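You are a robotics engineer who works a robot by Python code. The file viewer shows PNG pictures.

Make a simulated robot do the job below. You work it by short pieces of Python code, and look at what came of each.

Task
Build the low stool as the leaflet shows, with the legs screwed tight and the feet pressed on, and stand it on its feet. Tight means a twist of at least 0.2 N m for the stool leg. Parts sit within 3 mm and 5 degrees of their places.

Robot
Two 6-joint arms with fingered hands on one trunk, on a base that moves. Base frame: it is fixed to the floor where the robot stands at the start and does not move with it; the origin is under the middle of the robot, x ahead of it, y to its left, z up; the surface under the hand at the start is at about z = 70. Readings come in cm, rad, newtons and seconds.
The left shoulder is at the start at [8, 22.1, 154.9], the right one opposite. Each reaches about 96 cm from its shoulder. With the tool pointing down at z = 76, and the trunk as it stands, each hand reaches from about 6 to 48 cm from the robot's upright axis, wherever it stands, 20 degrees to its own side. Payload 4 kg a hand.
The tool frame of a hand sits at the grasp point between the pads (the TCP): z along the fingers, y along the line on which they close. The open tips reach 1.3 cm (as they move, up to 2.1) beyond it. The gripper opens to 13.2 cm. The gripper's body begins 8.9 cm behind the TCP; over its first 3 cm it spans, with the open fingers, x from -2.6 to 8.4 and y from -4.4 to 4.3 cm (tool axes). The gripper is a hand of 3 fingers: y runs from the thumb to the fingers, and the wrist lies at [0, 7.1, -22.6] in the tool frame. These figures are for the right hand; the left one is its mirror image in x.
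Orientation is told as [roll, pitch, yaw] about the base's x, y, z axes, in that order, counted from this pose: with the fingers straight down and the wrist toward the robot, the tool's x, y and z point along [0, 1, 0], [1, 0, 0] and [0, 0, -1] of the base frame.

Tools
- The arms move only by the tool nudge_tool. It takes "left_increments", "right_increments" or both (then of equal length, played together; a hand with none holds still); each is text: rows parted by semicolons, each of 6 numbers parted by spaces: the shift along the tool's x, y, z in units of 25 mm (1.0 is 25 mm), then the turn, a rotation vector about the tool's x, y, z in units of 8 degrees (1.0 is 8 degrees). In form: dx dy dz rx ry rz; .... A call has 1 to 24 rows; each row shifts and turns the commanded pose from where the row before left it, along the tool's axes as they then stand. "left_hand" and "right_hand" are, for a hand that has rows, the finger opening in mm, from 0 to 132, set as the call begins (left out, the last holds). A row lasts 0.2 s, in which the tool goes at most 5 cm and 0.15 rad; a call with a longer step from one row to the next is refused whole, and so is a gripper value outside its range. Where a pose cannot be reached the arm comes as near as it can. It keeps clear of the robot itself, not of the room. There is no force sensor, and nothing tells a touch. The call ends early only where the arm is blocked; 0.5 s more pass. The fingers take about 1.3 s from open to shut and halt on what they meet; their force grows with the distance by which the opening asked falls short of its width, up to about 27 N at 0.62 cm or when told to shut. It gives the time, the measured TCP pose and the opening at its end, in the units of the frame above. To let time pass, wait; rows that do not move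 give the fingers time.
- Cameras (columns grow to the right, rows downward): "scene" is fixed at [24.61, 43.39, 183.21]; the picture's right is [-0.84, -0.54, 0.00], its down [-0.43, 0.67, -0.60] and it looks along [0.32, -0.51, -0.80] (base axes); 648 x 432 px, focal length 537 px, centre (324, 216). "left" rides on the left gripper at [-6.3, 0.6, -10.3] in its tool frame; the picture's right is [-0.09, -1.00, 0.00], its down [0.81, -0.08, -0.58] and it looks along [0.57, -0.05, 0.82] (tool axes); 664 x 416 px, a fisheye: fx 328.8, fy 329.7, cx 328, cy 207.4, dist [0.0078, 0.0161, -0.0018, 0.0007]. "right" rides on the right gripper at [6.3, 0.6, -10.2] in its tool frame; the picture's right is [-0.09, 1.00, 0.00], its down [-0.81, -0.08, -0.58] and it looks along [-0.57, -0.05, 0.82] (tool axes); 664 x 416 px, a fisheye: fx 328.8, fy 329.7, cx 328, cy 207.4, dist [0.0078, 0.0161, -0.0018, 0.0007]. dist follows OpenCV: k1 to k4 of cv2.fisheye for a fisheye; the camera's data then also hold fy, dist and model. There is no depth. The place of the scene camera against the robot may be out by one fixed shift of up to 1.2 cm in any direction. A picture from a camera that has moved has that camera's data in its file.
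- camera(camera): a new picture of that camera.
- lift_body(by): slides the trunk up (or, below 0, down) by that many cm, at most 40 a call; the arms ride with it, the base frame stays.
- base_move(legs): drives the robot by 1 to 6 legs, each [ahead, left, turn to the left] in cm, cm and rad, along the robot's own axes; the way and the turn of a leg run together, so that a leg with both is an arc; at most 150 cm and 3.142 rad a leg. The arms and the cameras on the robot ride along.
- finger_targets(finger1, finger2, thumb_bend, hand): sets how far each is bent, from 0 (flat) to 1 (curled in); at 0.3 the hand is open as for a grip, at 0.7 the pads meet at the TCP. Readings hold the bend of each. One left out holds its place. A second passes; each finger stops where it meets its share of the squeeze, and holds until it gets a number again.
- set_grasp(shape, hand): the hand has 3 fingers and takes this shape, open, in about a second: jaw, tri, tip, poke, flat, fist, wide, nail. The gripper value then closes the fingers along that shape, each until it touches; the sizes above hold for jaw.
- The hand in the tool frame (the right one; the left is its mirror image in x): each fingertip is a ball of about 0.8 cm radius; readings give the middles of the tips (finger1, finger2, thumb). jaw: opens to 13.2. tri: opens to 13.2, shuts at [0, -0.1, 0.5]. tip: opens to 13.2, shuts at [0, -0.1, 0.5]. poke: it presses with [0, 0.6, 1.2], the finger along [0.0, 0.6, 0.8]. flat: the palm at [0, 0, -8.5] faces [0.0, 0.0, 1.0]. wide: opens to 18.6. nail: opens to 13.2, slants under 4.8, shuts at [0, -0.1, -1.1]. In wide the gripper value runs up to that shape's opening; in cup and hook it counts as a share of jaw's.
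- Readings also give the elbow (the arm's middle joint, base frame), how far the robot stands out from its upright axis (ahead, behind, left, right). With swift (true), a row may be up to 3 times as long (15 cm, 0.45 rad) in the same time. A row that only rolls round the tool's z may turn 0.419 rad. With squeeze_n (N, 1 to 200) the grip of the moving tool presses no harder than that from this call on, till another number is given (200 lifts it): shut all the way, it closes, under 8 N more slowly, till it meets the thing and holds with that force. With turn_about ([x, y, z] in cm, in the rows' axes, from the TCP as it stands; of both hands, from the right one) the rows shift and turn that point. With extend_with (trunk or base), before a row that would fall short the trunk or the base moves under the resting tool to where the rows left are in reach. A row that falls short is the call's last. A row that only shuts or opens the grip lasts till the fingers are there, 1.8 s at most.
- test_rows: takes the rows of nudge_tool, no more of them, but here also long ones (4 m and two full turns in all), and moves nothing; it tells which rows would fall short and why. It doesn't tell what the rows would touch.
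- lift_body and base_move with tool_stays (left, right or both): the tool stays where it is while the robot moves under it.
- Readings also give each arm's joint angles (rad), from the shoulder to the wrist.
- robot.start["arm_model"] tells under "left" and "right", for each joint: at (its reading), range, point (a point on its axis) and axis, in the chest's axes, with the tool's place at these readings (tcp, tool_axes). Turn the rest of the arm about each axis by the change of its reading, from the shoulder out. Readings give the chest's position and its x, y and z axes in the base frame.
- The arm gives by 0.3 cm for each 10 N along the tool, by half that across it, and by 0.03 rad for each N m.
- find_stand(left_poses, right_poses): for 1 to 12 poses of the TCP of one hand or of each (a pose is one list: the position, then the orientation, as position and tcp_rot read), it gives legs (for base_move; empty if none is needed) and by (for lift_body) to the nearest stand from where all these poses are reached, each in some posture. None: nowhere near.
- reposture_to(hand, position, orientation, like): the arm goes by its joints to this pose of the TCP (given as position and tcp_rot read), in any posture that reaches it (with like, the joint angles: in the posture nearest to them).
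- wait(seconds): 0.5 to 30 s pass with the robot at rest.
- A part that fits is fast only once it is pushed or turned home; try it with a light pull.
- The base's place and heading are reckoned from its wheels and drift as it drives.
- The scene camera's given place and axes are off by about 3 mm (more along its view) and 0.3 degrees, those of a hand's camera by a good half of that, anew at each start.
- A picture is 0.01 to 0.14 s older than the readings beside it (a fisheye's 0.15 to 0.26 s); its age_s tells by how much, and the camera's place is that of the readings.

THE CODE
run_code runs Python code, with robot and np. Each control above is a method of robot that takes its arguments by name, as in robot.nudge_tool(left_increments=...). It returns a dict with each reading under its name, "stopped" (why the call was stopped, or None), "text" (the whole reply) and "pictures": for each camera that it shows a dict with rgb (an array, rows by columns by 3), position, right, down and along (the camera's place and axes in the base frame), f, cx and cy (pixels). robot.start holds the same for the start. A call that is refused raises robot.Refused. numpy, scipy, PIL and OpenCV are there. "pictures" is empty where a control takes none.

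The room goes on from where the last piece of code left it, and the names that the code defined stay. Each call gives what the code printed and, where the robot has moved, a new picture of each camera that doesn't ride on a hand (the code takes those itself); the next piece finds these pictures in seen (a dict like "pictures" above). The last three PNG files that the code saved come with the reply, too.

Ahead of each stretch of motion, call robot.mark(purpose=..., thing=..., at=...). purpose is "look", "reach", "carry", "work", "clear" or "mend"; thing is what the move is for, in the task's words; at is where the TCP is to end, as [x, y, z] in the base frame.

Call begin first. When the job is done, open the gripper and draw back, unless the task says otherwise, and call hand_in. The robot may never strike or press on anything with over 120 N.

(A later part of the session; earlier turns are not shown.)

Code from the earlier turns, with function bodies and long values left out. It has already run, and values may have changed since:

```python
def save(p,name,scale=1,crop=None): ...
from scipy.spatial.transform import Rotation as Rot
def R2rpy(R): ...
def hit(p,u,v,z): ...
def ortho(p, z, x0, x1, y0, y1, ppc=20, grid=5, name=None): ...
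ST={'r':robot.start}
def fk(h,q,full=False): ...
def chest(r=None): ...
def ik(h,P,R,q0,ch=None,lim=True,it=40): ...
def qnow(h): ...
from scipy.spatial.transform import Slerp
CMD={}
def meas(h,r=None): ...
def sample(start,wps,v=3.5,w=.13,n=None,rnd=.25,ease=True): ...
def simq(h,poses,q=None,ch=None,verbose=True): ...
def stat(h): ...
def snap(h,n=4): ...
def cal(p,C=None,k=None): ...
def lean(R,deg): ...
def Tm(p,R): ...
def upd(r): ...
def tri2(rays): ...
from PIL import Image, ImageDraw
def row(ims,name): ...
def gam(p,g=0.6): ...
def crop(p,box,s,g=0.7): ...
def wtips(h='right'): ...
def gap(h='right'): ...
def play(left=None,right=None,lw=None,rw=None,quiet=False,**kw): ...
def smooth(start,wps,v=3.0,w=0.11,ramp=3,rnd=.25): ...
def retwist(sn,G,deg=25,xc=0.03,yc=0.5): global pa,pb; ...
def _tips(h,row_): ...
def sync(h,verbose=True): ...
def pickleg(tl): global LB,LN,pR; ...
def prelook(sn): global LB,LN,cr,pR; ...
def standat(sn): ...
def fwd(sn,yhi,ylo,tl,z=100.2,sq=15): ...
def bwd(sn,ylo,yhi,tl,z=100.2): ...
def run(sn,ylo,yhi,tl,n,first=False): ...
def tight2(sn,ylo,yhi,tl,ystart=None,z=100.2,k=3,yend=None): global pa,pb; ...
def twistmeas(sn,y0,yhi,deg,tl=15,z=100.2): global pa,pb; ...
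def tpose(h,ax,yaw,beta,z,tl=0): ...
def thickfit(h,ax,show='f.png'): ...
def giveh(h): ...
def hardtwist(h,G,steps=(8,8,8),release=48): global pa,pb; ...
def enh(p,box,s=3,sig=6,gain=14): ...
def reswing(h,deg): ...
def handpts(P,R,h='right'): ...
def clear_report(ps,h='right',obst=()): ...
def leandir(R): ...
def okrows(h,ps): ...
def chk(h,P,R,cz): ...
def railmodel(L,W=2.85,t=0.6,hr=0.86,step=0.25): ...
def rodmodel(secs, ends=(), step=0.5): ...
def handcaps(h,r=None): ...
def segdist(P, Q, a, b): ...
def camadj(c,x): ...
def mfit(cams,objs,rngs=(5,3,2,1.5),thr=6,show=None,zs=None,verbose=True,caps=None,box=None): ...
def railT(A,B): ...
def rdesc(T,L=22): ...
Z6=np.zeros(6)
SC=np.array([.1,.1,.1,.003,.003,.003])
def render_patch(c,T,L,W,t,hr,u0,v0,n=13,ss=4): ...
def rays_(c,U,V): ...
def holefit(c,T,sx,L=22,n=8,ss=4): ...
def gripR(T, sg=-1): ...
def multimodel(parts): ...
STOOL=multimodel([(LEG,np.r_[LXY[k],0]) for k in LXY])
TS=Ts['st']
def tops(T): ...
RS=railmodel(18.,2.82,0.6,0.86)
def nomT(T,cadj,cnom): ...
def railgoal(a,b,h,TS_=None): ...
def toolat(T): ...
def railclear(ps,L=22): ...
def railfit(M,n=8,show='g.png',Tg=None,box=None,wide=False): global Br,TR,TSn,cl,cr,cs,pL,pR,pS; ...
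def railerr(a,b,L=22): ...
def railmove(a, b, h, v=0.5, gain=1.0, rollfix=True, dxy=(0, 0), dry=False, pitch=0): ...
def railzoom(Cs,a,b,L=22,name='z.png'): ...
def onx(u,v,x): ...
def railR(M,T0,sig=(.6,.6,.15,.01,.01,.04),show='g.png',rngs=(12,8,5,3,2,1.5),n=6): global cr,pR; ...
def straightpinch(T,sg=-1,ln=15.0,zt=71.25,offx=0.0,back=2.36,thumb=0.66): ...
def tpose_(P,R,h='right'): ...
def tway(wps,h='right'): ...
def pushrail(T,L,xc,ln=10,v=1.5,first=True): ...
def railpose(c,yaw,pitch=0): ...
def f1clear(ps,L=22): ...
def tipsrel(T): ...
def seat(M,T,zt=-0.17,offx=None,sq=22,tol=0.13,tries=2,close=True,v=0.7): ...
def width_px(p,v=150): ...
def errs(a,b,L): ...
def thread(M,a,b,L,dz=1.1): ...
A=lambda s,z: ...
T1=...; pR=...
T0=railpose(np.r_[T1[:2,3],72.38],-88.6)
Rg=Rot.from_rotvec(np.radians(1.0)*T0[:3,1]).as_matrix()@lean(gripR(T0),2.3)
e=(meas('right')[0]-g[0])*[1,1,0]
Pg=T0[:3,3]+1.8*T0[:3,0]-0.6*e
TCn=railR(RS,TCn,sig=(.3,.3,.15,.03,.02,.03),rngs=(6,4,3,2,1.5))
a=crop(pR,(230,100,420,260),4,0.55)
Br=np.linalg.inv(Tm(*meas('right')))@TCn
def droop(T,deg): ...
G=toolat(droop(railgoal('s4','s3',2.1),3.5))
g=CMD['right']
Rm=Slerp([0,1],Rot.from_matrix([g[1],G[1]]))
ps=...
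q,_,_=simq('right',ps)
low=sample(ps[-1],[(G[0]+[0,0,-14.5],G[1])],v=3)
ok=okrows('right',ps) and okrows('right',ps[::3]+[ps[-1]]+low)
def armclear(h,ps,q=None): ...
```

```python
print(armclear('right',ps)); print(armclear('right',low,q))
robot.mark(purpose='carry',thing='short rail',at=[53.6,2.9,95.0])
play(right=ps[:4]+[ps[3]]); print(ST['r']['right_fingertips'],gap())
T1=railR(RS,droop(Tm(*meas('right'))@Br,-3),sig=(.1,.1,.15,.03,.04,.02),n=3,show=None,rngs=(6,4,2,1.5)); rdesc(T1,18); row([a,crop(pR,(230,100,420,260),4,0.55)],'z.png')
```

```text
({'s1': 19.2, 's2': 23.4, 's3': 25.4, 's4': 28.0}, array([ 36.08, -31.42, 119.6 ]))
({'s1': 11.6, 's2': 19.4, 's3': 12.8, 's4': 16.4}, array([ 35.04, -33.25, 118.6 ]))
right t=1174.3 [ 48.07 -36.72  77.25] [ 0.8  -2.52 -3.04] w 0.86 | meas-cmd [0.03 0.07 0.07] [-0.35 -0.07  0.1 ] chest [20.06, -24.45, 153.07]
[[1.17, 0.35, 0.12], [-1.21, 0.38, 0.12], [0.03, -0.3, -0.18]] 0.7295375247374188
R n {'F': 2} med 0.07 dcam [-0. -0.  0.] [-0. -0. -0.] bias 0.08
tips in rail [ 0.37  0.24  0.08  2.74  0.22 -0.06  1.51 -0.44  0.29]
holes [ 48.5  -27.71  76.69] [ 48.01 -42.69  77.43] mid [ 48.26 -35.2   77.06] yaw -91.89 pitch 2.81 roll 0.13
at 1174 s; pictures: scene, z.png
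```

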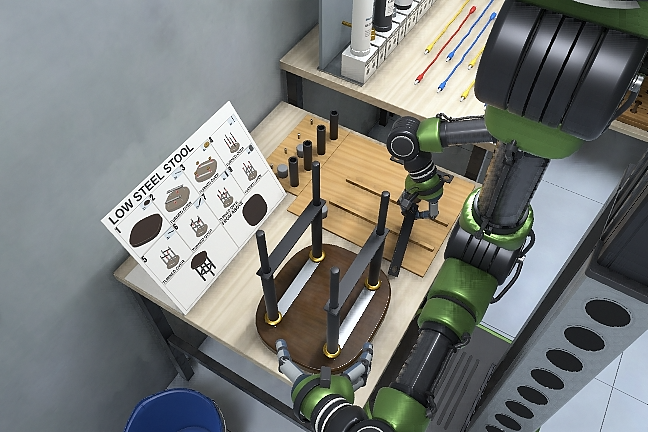

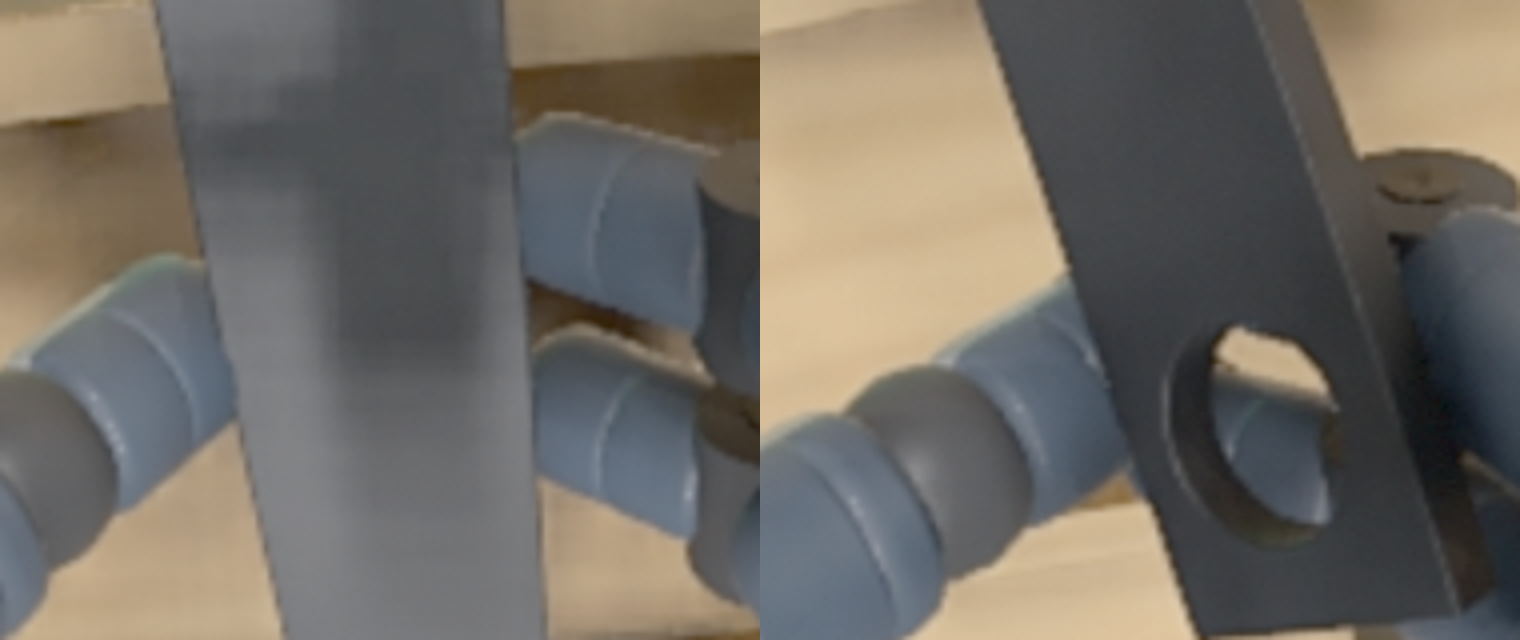

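```python
pR=snap('right',8); pS=snap('scene',10); pL=snap('left',10); cs=cal(pS); cr=cal(pR)
save(gam(pR,.7),'r.png',2); row([crop(pS,(370,170,460,290),7,.8),crop(pL,(170,0,280,120),7,.7)],'z.png'); print(wtips()); stat('right')
```

```text
[[ 48.49 -35.57  77.16]
 [ 48.39 -37.95  77.13]
 [ 47.76 -36.68  77.42]]
right t=1174.3 [ 48.07 -36.72  77.25] [ 0.8  -2.52 -3.04] w 0.86 | meas-cmd [0.03 0.07 0.07] [-0.35 -0.07  0.1 ] chest [20.06, -24.45, 153.07]
at 1174 s; pictures: r.png, z.png
```

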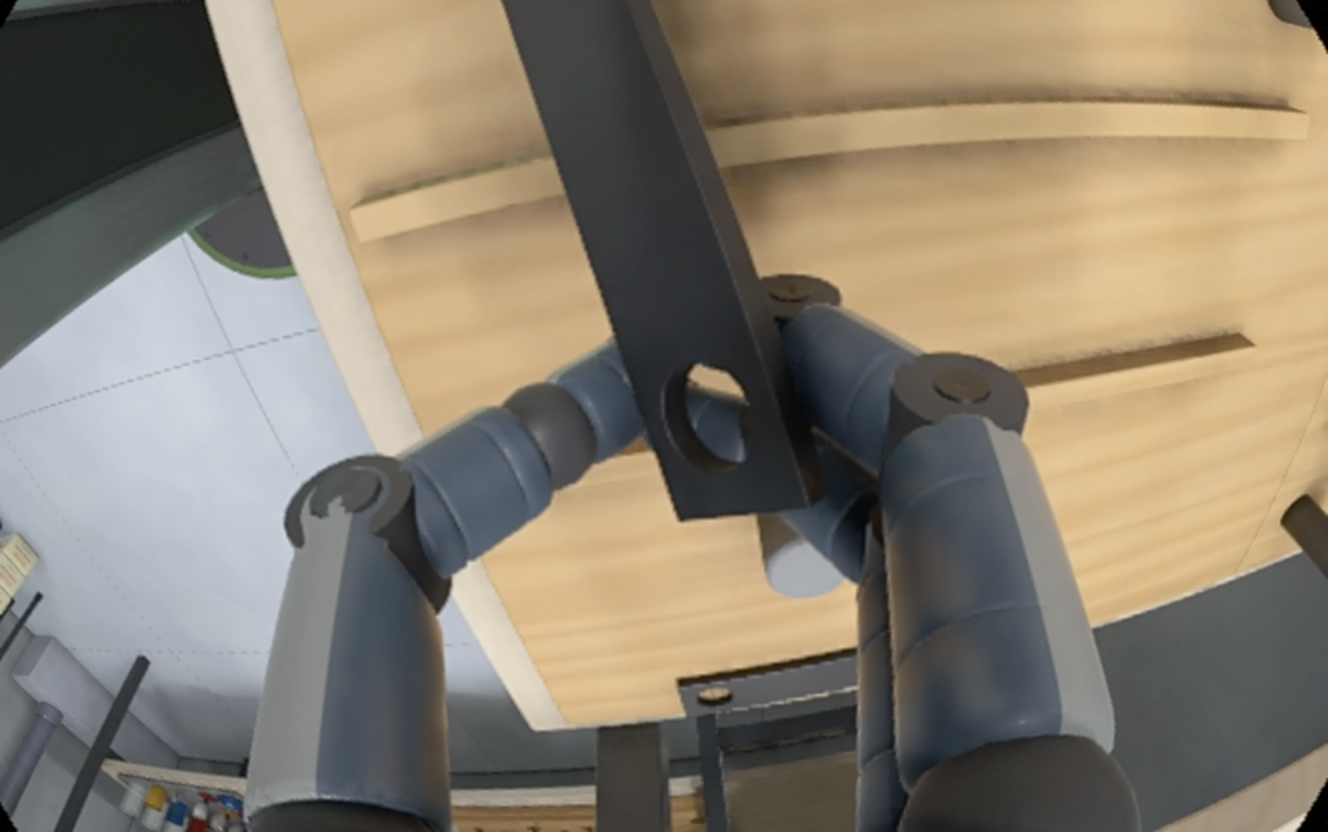

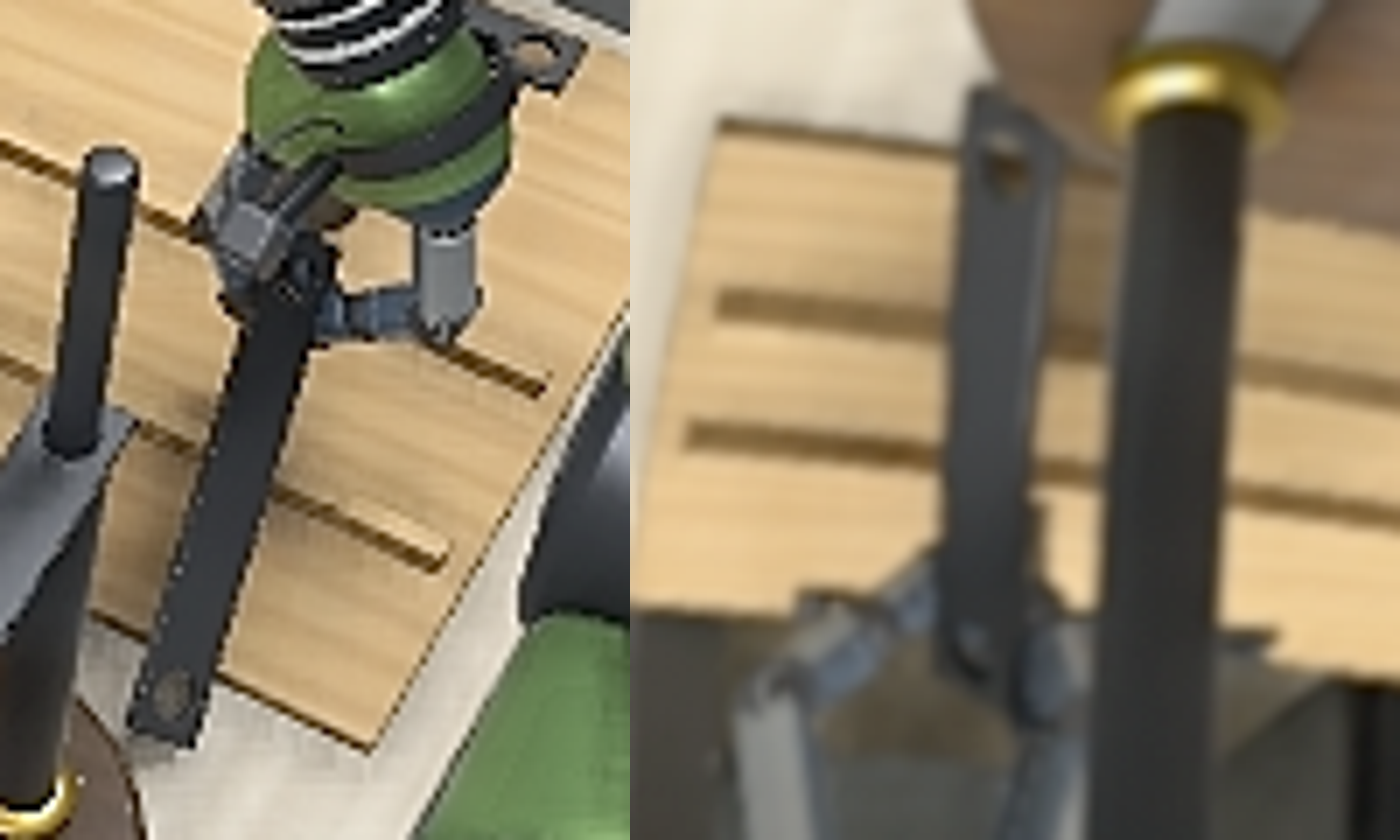

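```python
cl=cal(pL); Cs,Ts,sd=mfit({'L':(cl,SC*1.5),'S':(cs,Z6)},{'st':(STOOL,TS,[.1,.1,.1,.001,.001,.005])}); cl=Cs['L']; print(tops(Ts['st']))
def rr(c,u,v): return (np.array(c['position']),rays_(c,np.array([u-.5]),np.array([v-.5]))[0]/np.linalg.norm(rays_(c,np.array([u-.5]),np.array([v-.5]))[0]))
lo=tri2([rr(cs,370+172/7,170+692/7),rr(cl,170+380/7,175/7)]); hi=tri2([rr(cr,356,208),rr(cs,370+290/7,170+280/7),rr(cl,170+345/7,650/7)]); print(lo,hi)
lo=lo[0] if isinstance(lo,tuple) else lo; hi=hi[0] if isinstance(hi,tuple) else hi; print(np.linalg.norm(hi-lo))
Image.fromarray(ortho(gam(cs,0.9),70.1,38,56,-32,-14,ppc=40)).save('o.png')
```

```text
L n {'st': 453} med 0.18 dcam [-0.    0.23 -0.18] [-0.05  0.08 -0.17] bias -0.18
S n {'st': 485} med 0.20 dcam [-0. -0.  0.] [ 0. -0.  0.] bias -0.11
{'s1': array([ 48.43, -16.4 , 106.62]), 's2': array([ 63.42, -15.8 , 106.62]), 's3': array([ 47.66,   2.58, 106.59]), 's4': array([ 62.65,   3.19, 106.59])}
(array([ 46.28, -23.37,  72.53]), [0.03353644780576617, 0.033536447805757874]) (array([ 49.1 , -36.12,  79.76]), [0.10272323557408854, 0.12714742044810573, 0.041099100963168336])
14.92758841929675
at 1174 s; pictures: o.png
```

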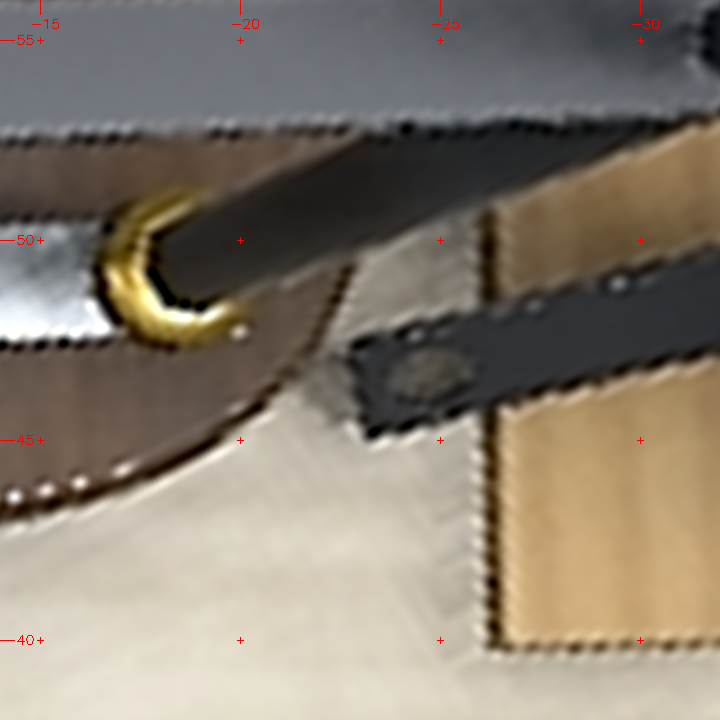

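```python
robot.mark(purpose='mend',thing='short rail',at=[48.1,-38.3,72.6])
g=CMD['right']; G=(np.array([48.1,-38.0,73.6]),g[1]); ps=smooth(g,[G],v=0.7,ramp=1); play(right=ps+[ps[-1]],squeeze_n=8); upd(robot.wait(seconds=0.5)); print(ST['r']['right_fingertips'])
pR=snap('right',4); pS=snap('scene',6); pL=snap('left',6)
save(gam(pR,.7),'r.png',1.5); row([crop(pS,(370,170,460,290),7,.8),crop(pL,(170,0,280,120),7,.7)],'z.png')
```

```text
right t=1176.2 [ 48.27 -38.12  73.66] [ 1.15 -2.64 -2.98] w 0.0 | meas-cmd [ 0.17 -0.12  0.06] [-0.02 -0.2   0.17] chest [20.06, -24.45, 153.07]
[[1.22, 0.33, 0.44], [-1.26, 0.42, 0.31], [0.0, -0.46, 0.29]]
at 1177 s; pictures: scene, r.png, z.png
```

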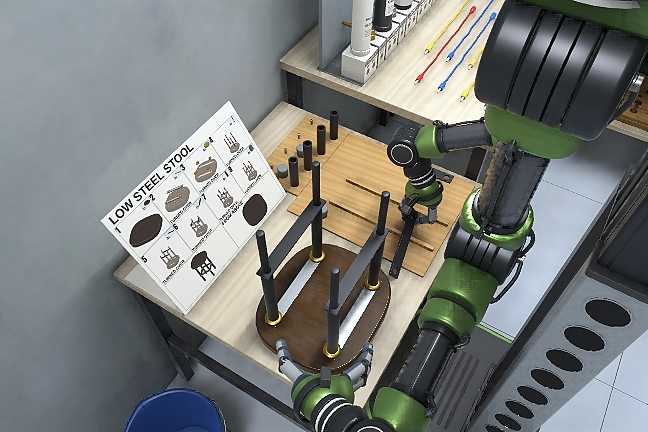

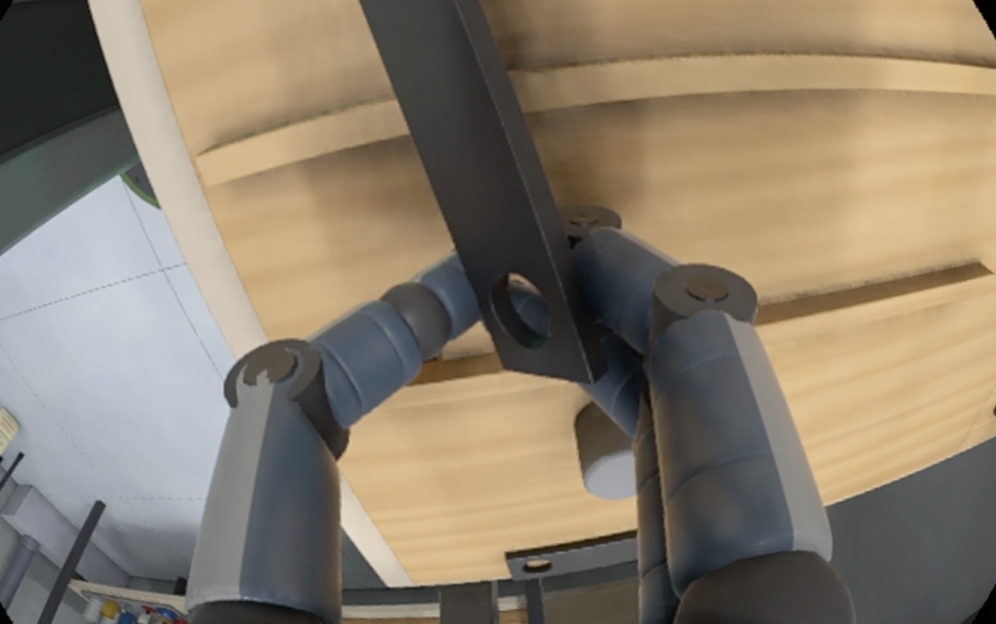

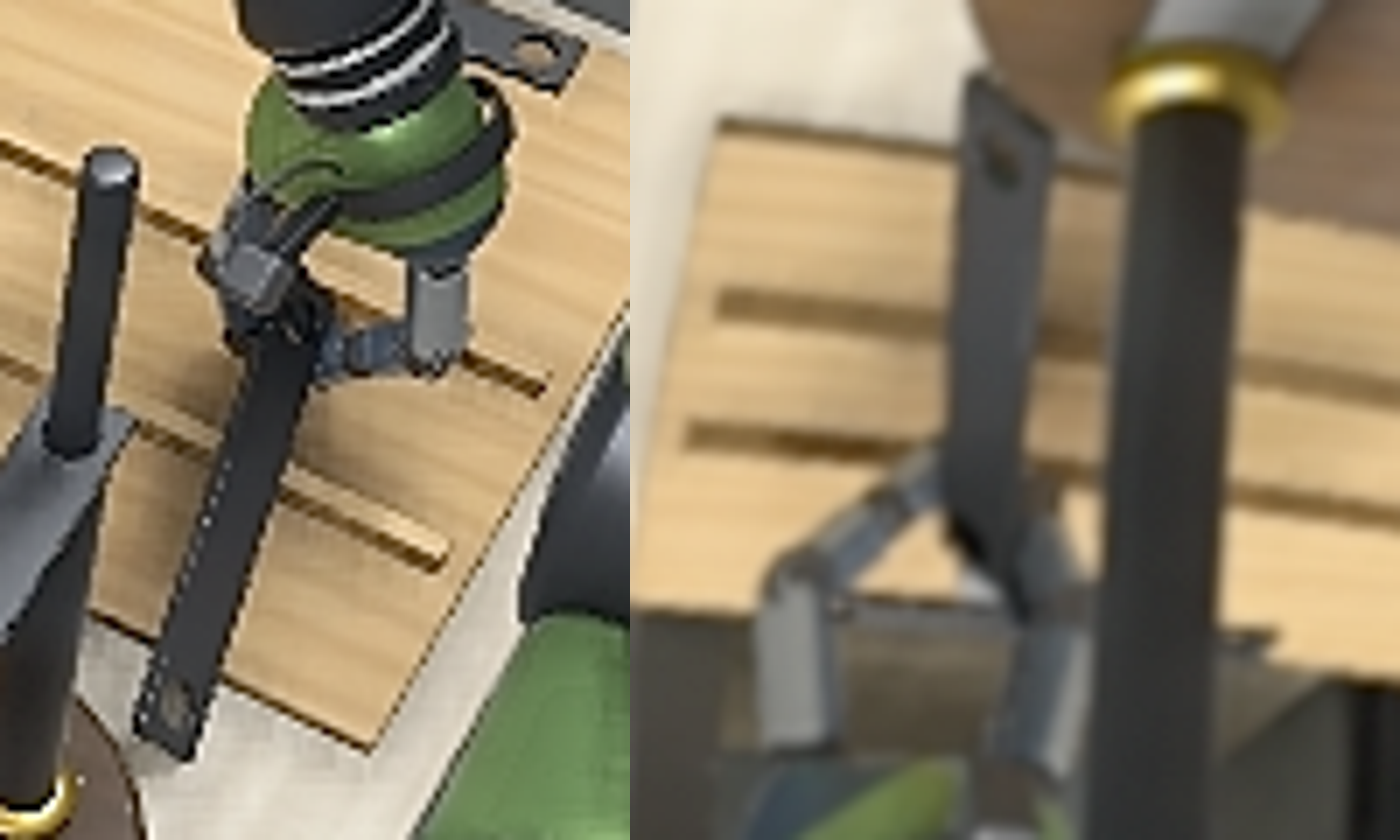

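```python
g=CMD['right']; G=(np.array([48.5,-38.2,72.35]),g[1]); ps=sample(g,[G],v=0.5); play(right=ps+[ps[-1]])
play(right=[G]*3,rw=20,quiet=True); play(right=[G]*3,rw=52); upd(robot.wait(seconds=0.7)); print(ST['r']['right_fingertips'])
pR=snap('right',6); pS=snap('scene',8); pL=snap('left',8)
save(gam(pR,.7),'r.png',1.5); row([crop(pS,(370,170,460,290),7,.8),crop(pL,(170,0,280,120),7,.7)],'z.png')
```

```text
right t=1178.0 [ 48.77 -38.07  72.47] [ 1.26 -2.64 -2.98] w 0.0 | meas-cmd [0.27 0.13 0.12] [ 0.1  -0.21  0.17] chest [20.06, -24.45, 153.07]
right t=1181.8 [ 48.78 -38.07  72.49] [ 1.03 -2.64 -2.98] w 5.2 | meas-cmd [0.28 0.13 0.14] [-0.13 -0.19  0.16] chest [20.05, -24.44, 153.07]
[[1.18, 3.35, 0.45], [-1.25, 3.39, 0.51], [0.03, -3.49, 0.41]]
at 1183 s; pictures: scene, r.png, z.png
```

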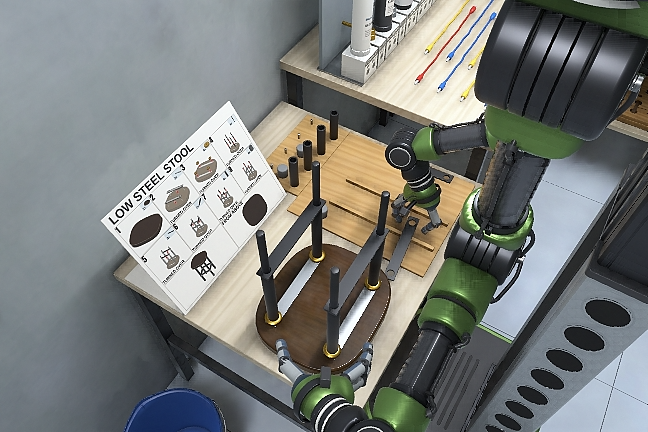

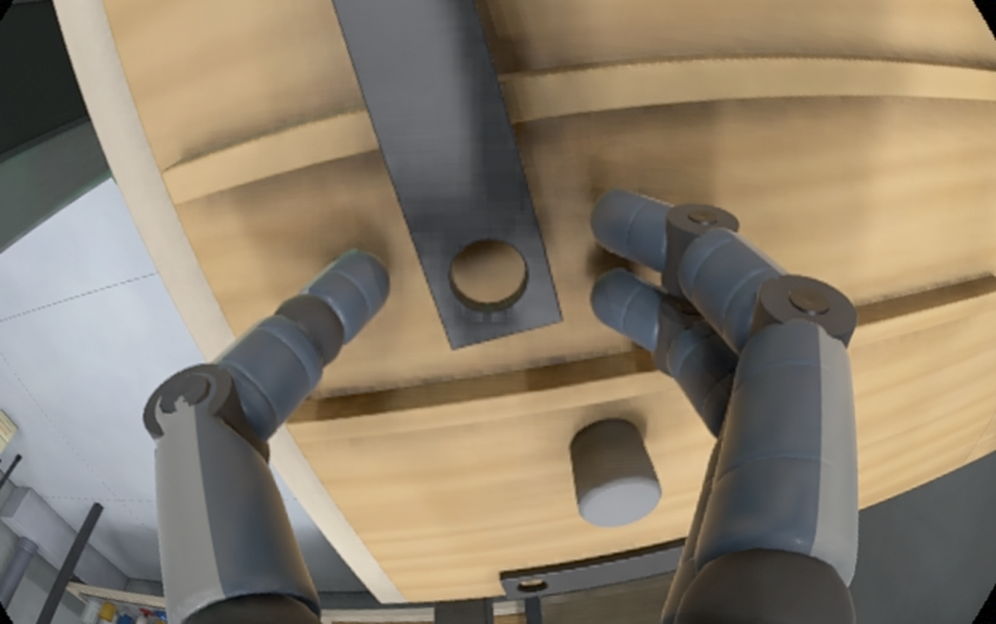

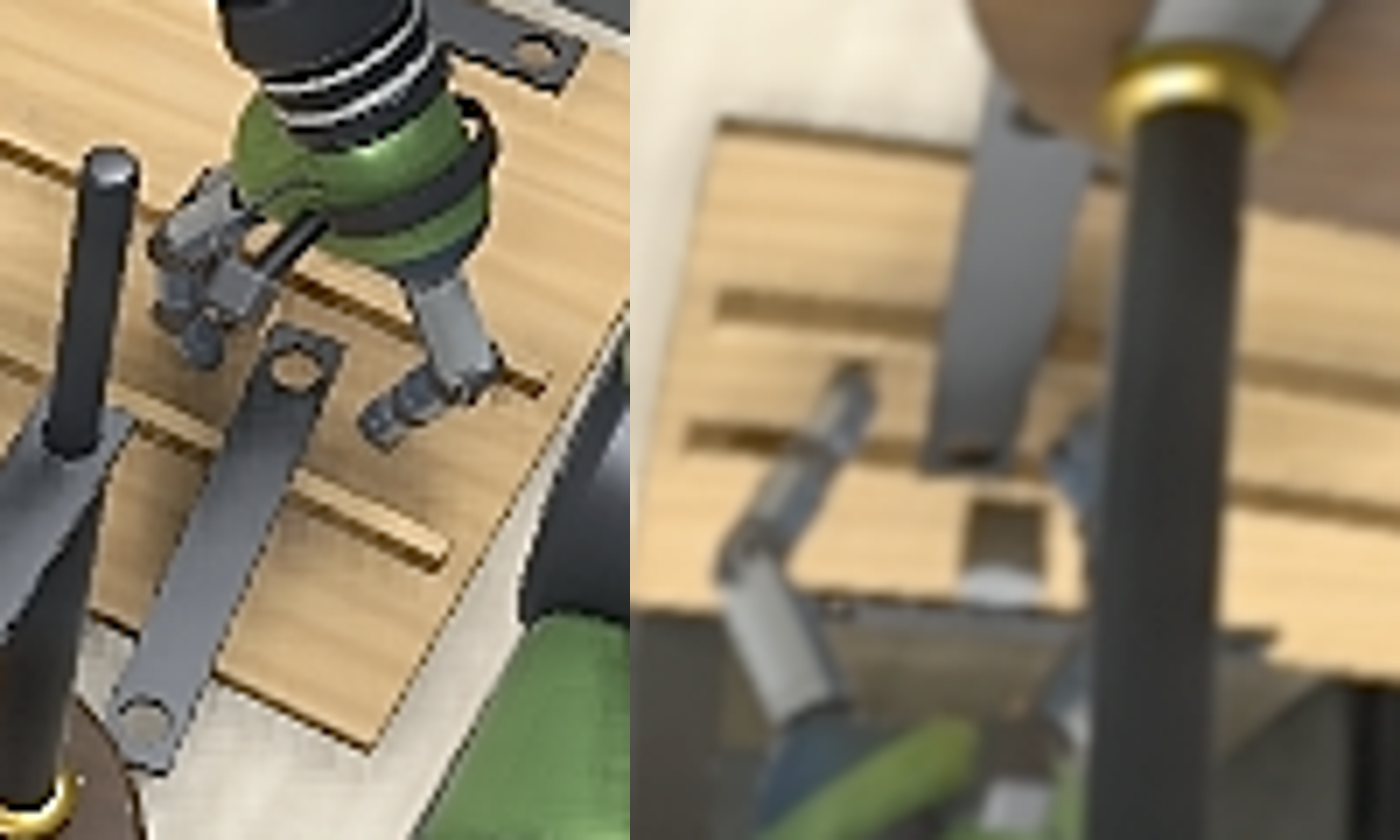

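```python
cr=cal(pR); cs=cal(pS); cl2=dict(cl); cl2['rgb']=pL['rgb']
hi=tri2([rr(cr,489/1.5,275/1.5),rr(cs,370+297/7,170+366/7)])[0]; lo=hit(cs,370+147/7-.5,170+718/7-.5,70.95); print(hi,lo,np.linalg.norm(hi-lo))
T0=railT(lo-[0,0,.3],hi-[0,0,.3])
Cs,Ts,sd=mfit({'R':(cr,SC*.5),'S':(cs,Z6)},{'C':(RS,T0,[.4,.4,.3,.02,.03,.05])},rngs=(8,5,3,2,1.5),show='g.png'); TCn=nomT(Ts['C'],Cs['R'],cr); rdesc(Ts['C'],18); rdesc(TCn,18); print(tipsrel(TCn))
```

```text
[ 48.77 -37.53  73.27] [ 46.79 -22.93  70.95] 14.91723797039973
R n {'C': 51} med 0.24 dcam [ 0.03 -0.02 -0.03] [-0.    0.01  0.04] bias 0.49
S n {'C': 102} med 0.20 dcam [ 0. -0.  0.] [-0.  0. -0.] bias 0.10
holes [ 46.87 -23.14  70.06] [ 48.83 -37.77  72.69] mid [ 47.85 -30.45  71.38] yaw -82.39 pitch 10.10 roll -0.72
holes [ 46.82 -23.16  70.05] [ 48.79 -37.8   72.68] mid [ 47.81 -30.48  71.37] yaw -82.35 pitch 10.09 roll -0.75
[[ 7.14  3.5  -0.36]
 [ 9.49  3.1  -0.89]
 [ 6.97 -3.43 -0.72]]
at 1183 s; pictures: g.png
```

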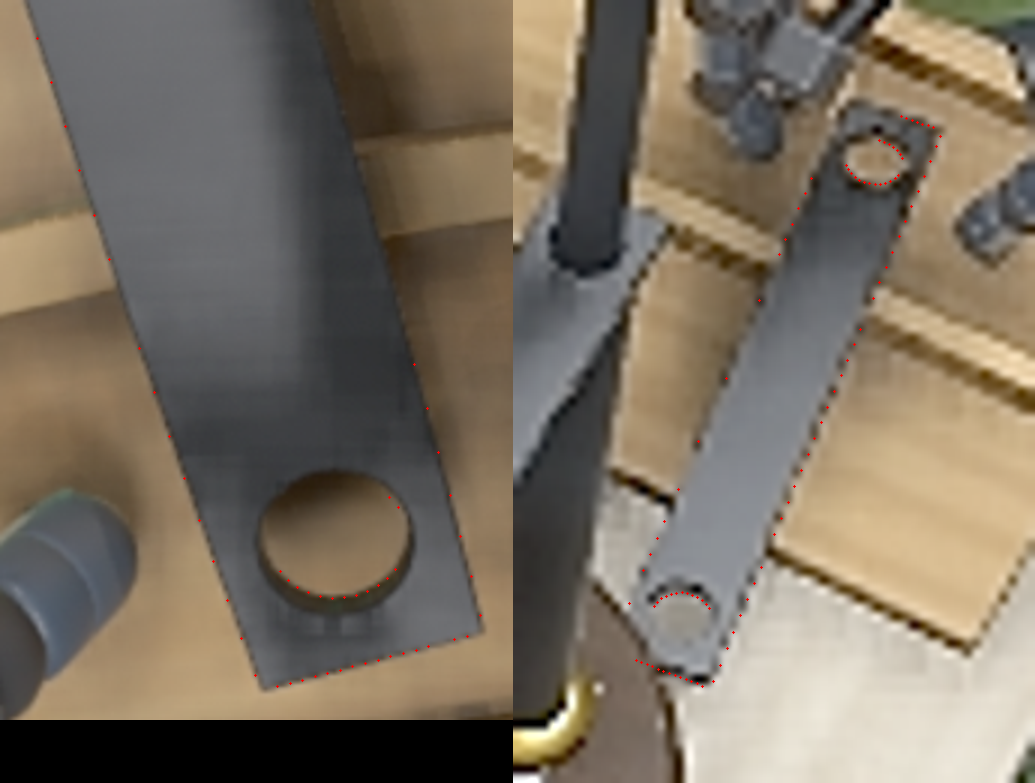

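```python
TCn=railT(np.array([46.79,-22.85,70.65]),[48.77,-37.53,72.98]); Rg=lean(gripR(TCn),2.2); e=meas('right')[0]-CMD['right'][0]
Pg=TCn[:3,3]+6.9*TCn[:3,0]-Rg@[0,0,0.43]-0.6*e; print(Pg,np.degrees(R2rpy(Rg)))
g=CMD['right']; ps=sample(g,[(g[0]+[0,0.2,0.8],Slerp([0,1],Rot.from_matrix([g[1],Rg]))(.4).as_matrix()),(Pg,Rg)],v=0.6,w=.06)
if okrows('right',ps):
    play(right=ps+[ps[-1]]*2,rw=44); rel=tipsrel(TCn); print(rel)
    if abs(rel[:,2].mean())<0.15 and abs(rel[:2,1].mean()+rel[2,1])<0.6:
        g=CMD['right']; play(right=[g]*2,rw=0,squeeze_n=16); upd(robot.wait(seconds=0.5)); print(ST['r']['right_fingertips'],gap(),tipsrel(TCn))
pR=snap('right',4); crop(pR,(230,80,420,260),4,0.55).save('z.png')
```

```text
[ 48.49 -36.96  73.23] [-8.95 -2.17  8.02]
right t=1184.2 [ 48.89 -36.89  73.4 ] [-8.77 -2.06  7.79] w 4.38 | meas-cmd [0.4  0.07 0.17] [ 0.16  0.13 -0.22] chest [20.06, -24.42, 153.07]
[[ 5.69  3.22  0.05]
 [ 8.21  3.23  0.09]
 [ 6.94 -2.91  0.07]]
right t=1185.8 [ 48.69 -36.72  73.3 ] [-8.77 -2.06  7.79] w 2.31 | meas-cmd [0.2  0.24 0.07] [ 0.16  0.13 -0.22] chest [20.06, -24.43, 153.07]
[[1.2, 1.89, 0.53], [-1.09, 1.85, 0.45], [-0.02, -1.97, 0.34]] 3.8429285707647494 [[ 5.55  1.95 -0.01]
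 [ 7.84  1.9   0.07]
 [ 6.76 -1.92  0.04]]
at 1186 s; pictures: scene, z.png
```

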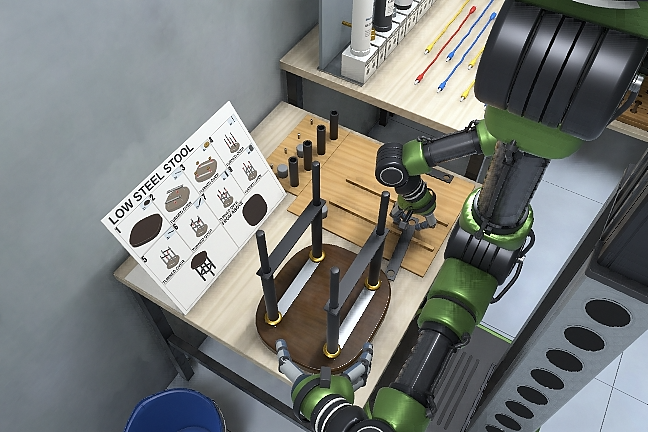

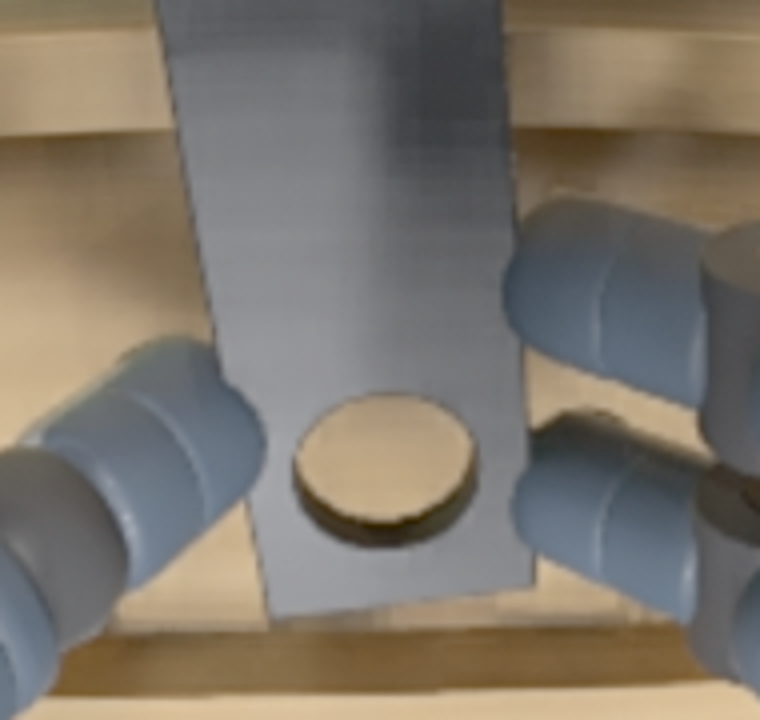

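```python
Br=np.linalg.inv(Tm(*meas('right')))@TCn
def onrib(x,y,yaw,p): return railpose((x,y,72.37+(-33.55-y)*np.tan(np.radians(p))),yaw,p)
W=[toolat(onrib(47.5,-32.3,-84,8.5)),toolat(onrib(46.3,-35.7,-88,6.2))]
ps=smooth(CMD['right'],W,v=0.9,w=.04,ramp=1); print(f1clear(ps,18))
if okrows('right',ps):
    play(right=ps+[ps[-1]]); print(ST['r']['right_fingertips'],gap(),wtips())
pR=snap('right',3); pS=snap('scene',6); row([crop(pR,(170,0,480,330),2,0.55),crop(pS,(370,170,460,290),6,.8)],'z.png')
```

```text
3.0149354591960567
right t=1188.5 [ 46.67 -42.36  73.95] [-6.07 -2.06  2.06] w 2.35 | meas-cmd [ 0.1  -0.01  0.17] [-0.05  0.    0.05] chest [20.05, -24.44, 153.07]
[[1.2, 1.89, 0.53], [-1.09, 1.85, 0.45], [-0.02, -1.97, 0.34]] 3.8429285707647494 [[ 48.54 -41.15  73.36]
 [ 48.57 -43.42  73.68]
 [ 44.72 -42.49  73.54]]
at 1189 s; pictures: scene, z.png
```

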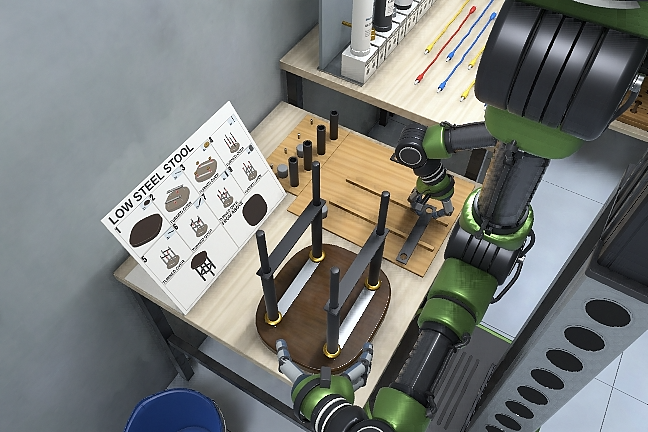

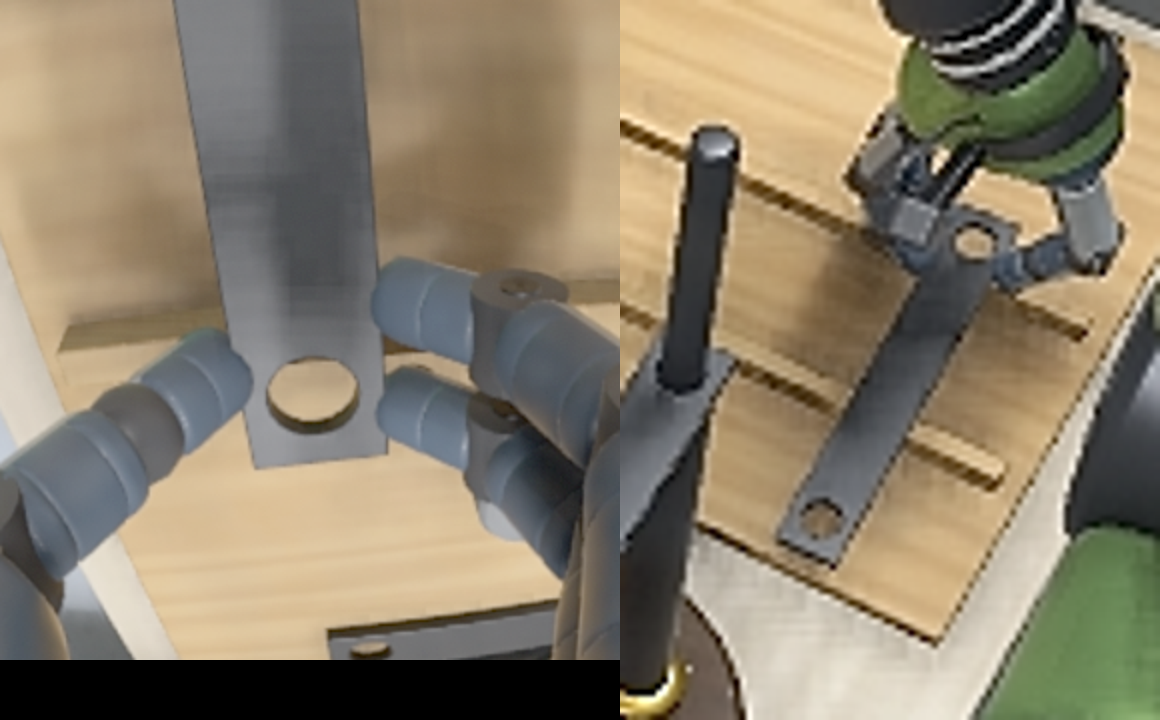

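```python
g=CMD['right']; G=(g[0]+[0,0,-0.4],g[1]); play(right=[(g[0]+[0,0,-0.25],g[1]),G,G],quiet=True)
robot.mark(purpose='reach',thing='short rail',at=[46.5,-37.2,72.7])
T0=railpose((46.45,-35.65,72.33),-88); Rg=Rot.from_rotvec(np.radians(0.0)*T0[:3,1]).as_matrix()@lean(gripR(T0),2.0)
e=meas('right')[0]-G[0]; Pg=T0[:3,3]+1.6*T0[:3,0]-Rg@[0,0,0.43]-0.7*e
ps=[G,G]+sample(G,[(G[0]+[0,2.8,0.1],Slerp([0,1],Rot.from_matrix([G[1],Rg]))(.6).as_matrix()),(Pg,Rg)],v=1.2,w=.06,rnd=.3)
if okrows('right',ps):
    play(right=ps+[ps[-1]],rw=42); upd(robot.wait(seconds=0.5))
    TCn=railR(RS,T0,sig=(.4,.4,.02,.005,.005,.05)); rdesc(TCn,18); print(wtips()); crop(pR,(170,0,480,380),3,0.55).save('z.png')
```

```text
right t=1192.3 [ 46.57 -37.19  72.89] [-0.23 -1.89  1.72] w 4.13 | meas-cmd [0.16 0.23 0.23] [-0.23  0.1  -0.29] chest [20.06, -24.35, 153.02]
R n {'F': 88} med 0.20 dcam [ 0.  0. -0.] [-0. -0. -0.] bias -0.51
tips in rail [ 0.63  2.95  0.32  3.05  2.92  0.22  1.77 -2.85  0.13]
holes [ 46.14 -27.91  72.18] [ 46.82 -42.9   72.32] mid [ 46.48 -35.4   72.25] yaw -87.44 pitch 0.53 roll 0.04
[[ 49.45 -35.89  72.58]
 [ 49.53 -38.31  72.5 ]
 [ 43.72 -37.3   72.4 ]]
at 1193 s; pictures: scene, g.png, z.png
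```

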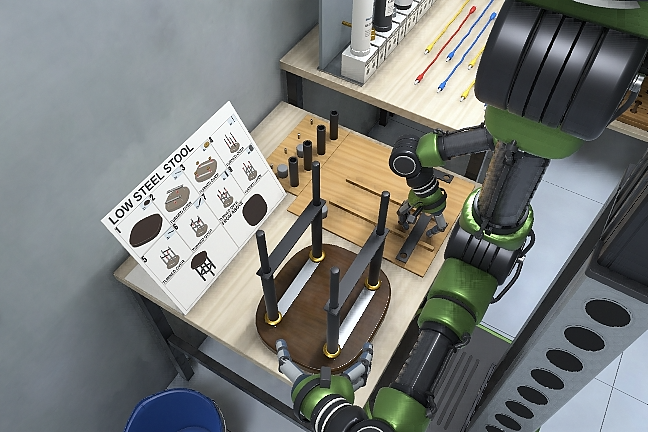

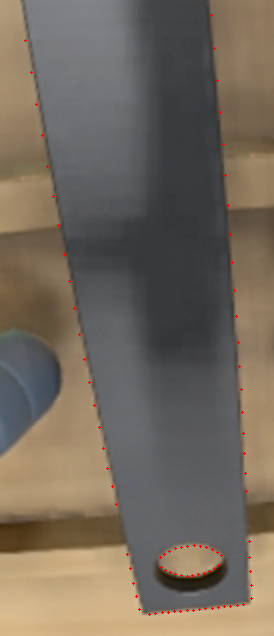

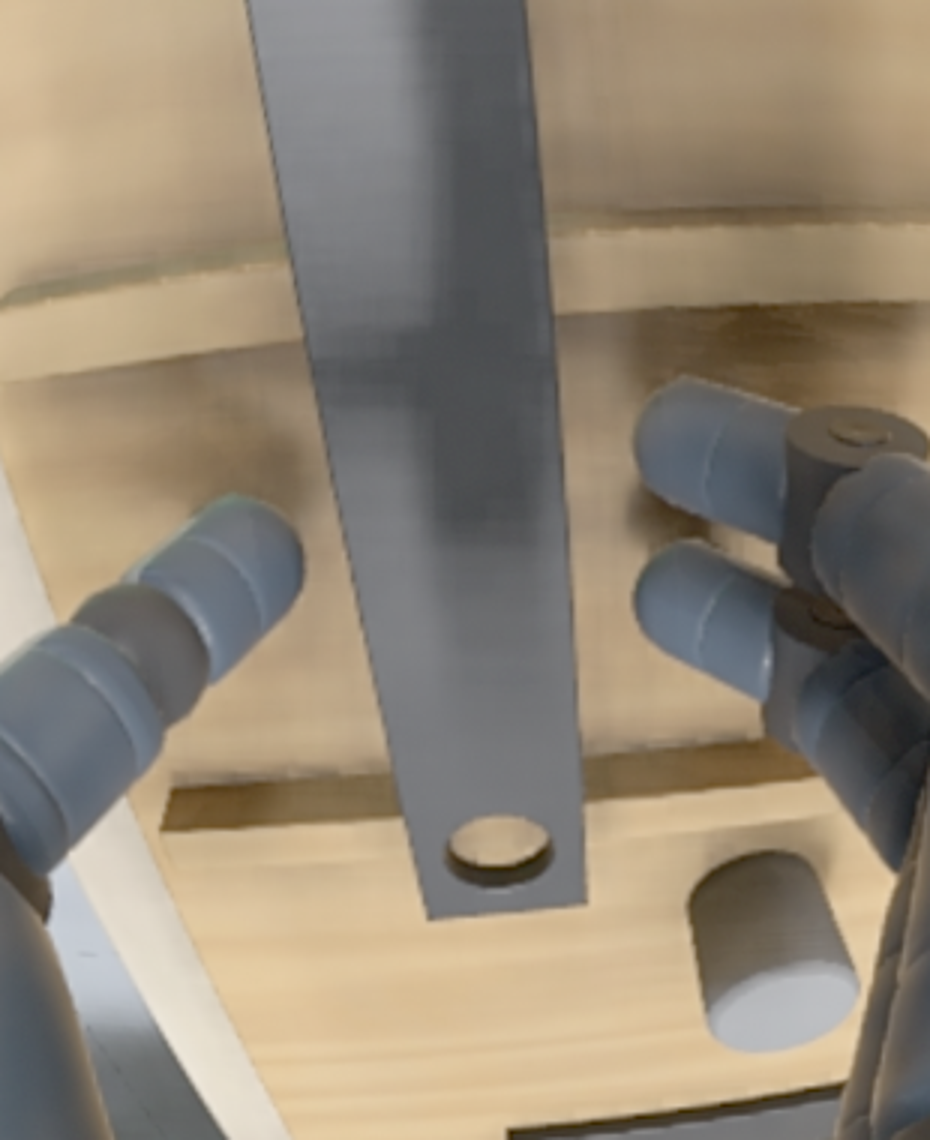

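```python
g=CMD['right']; G=(g[0]+[0,0.1,-0.2],g[1]); play(right=[G,G,G]); print(wtips())
if 72.6<meas('right')[0][2]<72.78:
    play(right=[G]*2,rw=0,squeeze_n=20); upd(robot.wait(seconds=0.5)); print(ST['r']['right_fingertips'],gap(),wtips())
TCn=railR(RS,TCn,sig=(.3,.3,.05,.03,.02,.03),rngs=(6,4,3,2,1.5),show=None); rdesc(TCn,18); a=crop(pR,(230,100,420,260),4,0.55); a.save('z.png')
```

```text
right t=1193.5 [ 46.75 -37.09  72.57] [-0.06 -2.01  1.72] w 4.13 | meas-cmd [0.34 0.23 0.11] [-0.06 -0.01 -0.28] chest [20.07, -24.35, 153.02]
[[ 49.59 -35.77  72.26]
 [ 49.67 -38.19  72.18]
 [ 43.86 -37.18  72.08]]
R n {'F': 89} med 0.18 dcam [-0.  0. -0.] [-0. -0. -0.] bias -0.42
tips in rail [ 0.53  3.1   0.05  2.95  3.07 -0.06  1.66 -2.7  -0.12]
holes [ 46.13 -27.9   72.08] [ 46.82 -42.88  72.29] mid [ 46.47 -35.39  72.18] yaw -87.38 pitch 0.83 roll 0.25
at 1194 s; pictures: scene, z.png
```

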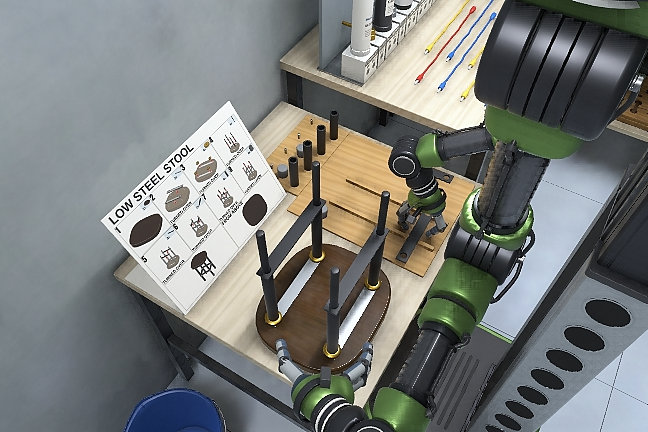

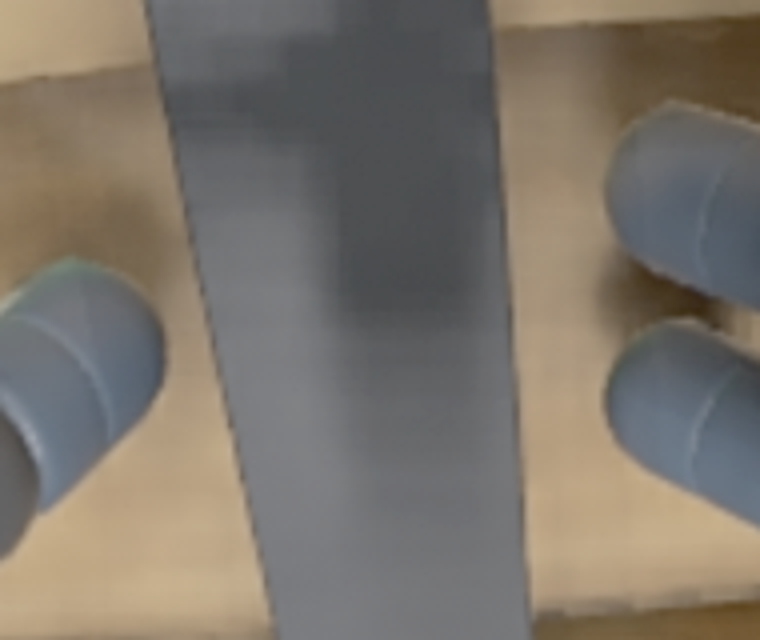

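```python
g=CMD['right']; G=(g[0]+[-0.12,0,0.04],g[1]); play(right=[G]*2,rw=0,squeeze_n=20); upd(robot.wait(seconds=0.5)); print(ST['r']['right_fingertips'],gap(),wtips())
TCn=railR(RS,TCn,sig=(.3,.3,.05,.03,.02,.03),rngs=(6,4,3,2,1.5),show=None); rdesc(TCn,18); a=crop(pR,(230,100,420,260),4,0.55); a.save('z.png')
```

```text
right t=1194.6 [ 46.55 -37.28  72.7 ] [-0.06 -2.01  1.72] w 2.42 | meas-cmd [0.26 0.04 0.2 ] [-0.06 -0.01 -0.28] chest [20.06, -24.35, 153.02]
[[1.2, 1.89, 0.51], [-1.17, 2.06, 0.52], [0.04, -1.97, 0.27]] 3.952600409856782 [[ 48.4  -36.05  72.18]
 [ 48.64 -38.42  72.17]
 [ 44.57 -37.33  72.28]]
R n {'F': 75} med 0.18 dcam [-0. -0.  0.] [ 0. -0.  0.] bias -0.44
tips in rail [ 0.71  1.82 -0.15  3.08  1.96 -0.19  1.82 -2.06 -0.07]
holes [ 46.22 -27.93  72.2 ] [ 46.88 -42.91  72.44] mid [ 46.55 -35.42  72.32] yaw -87.48 pitch 0.92 roll -0.17
at 1195 s; pictures: scene, z.png
```

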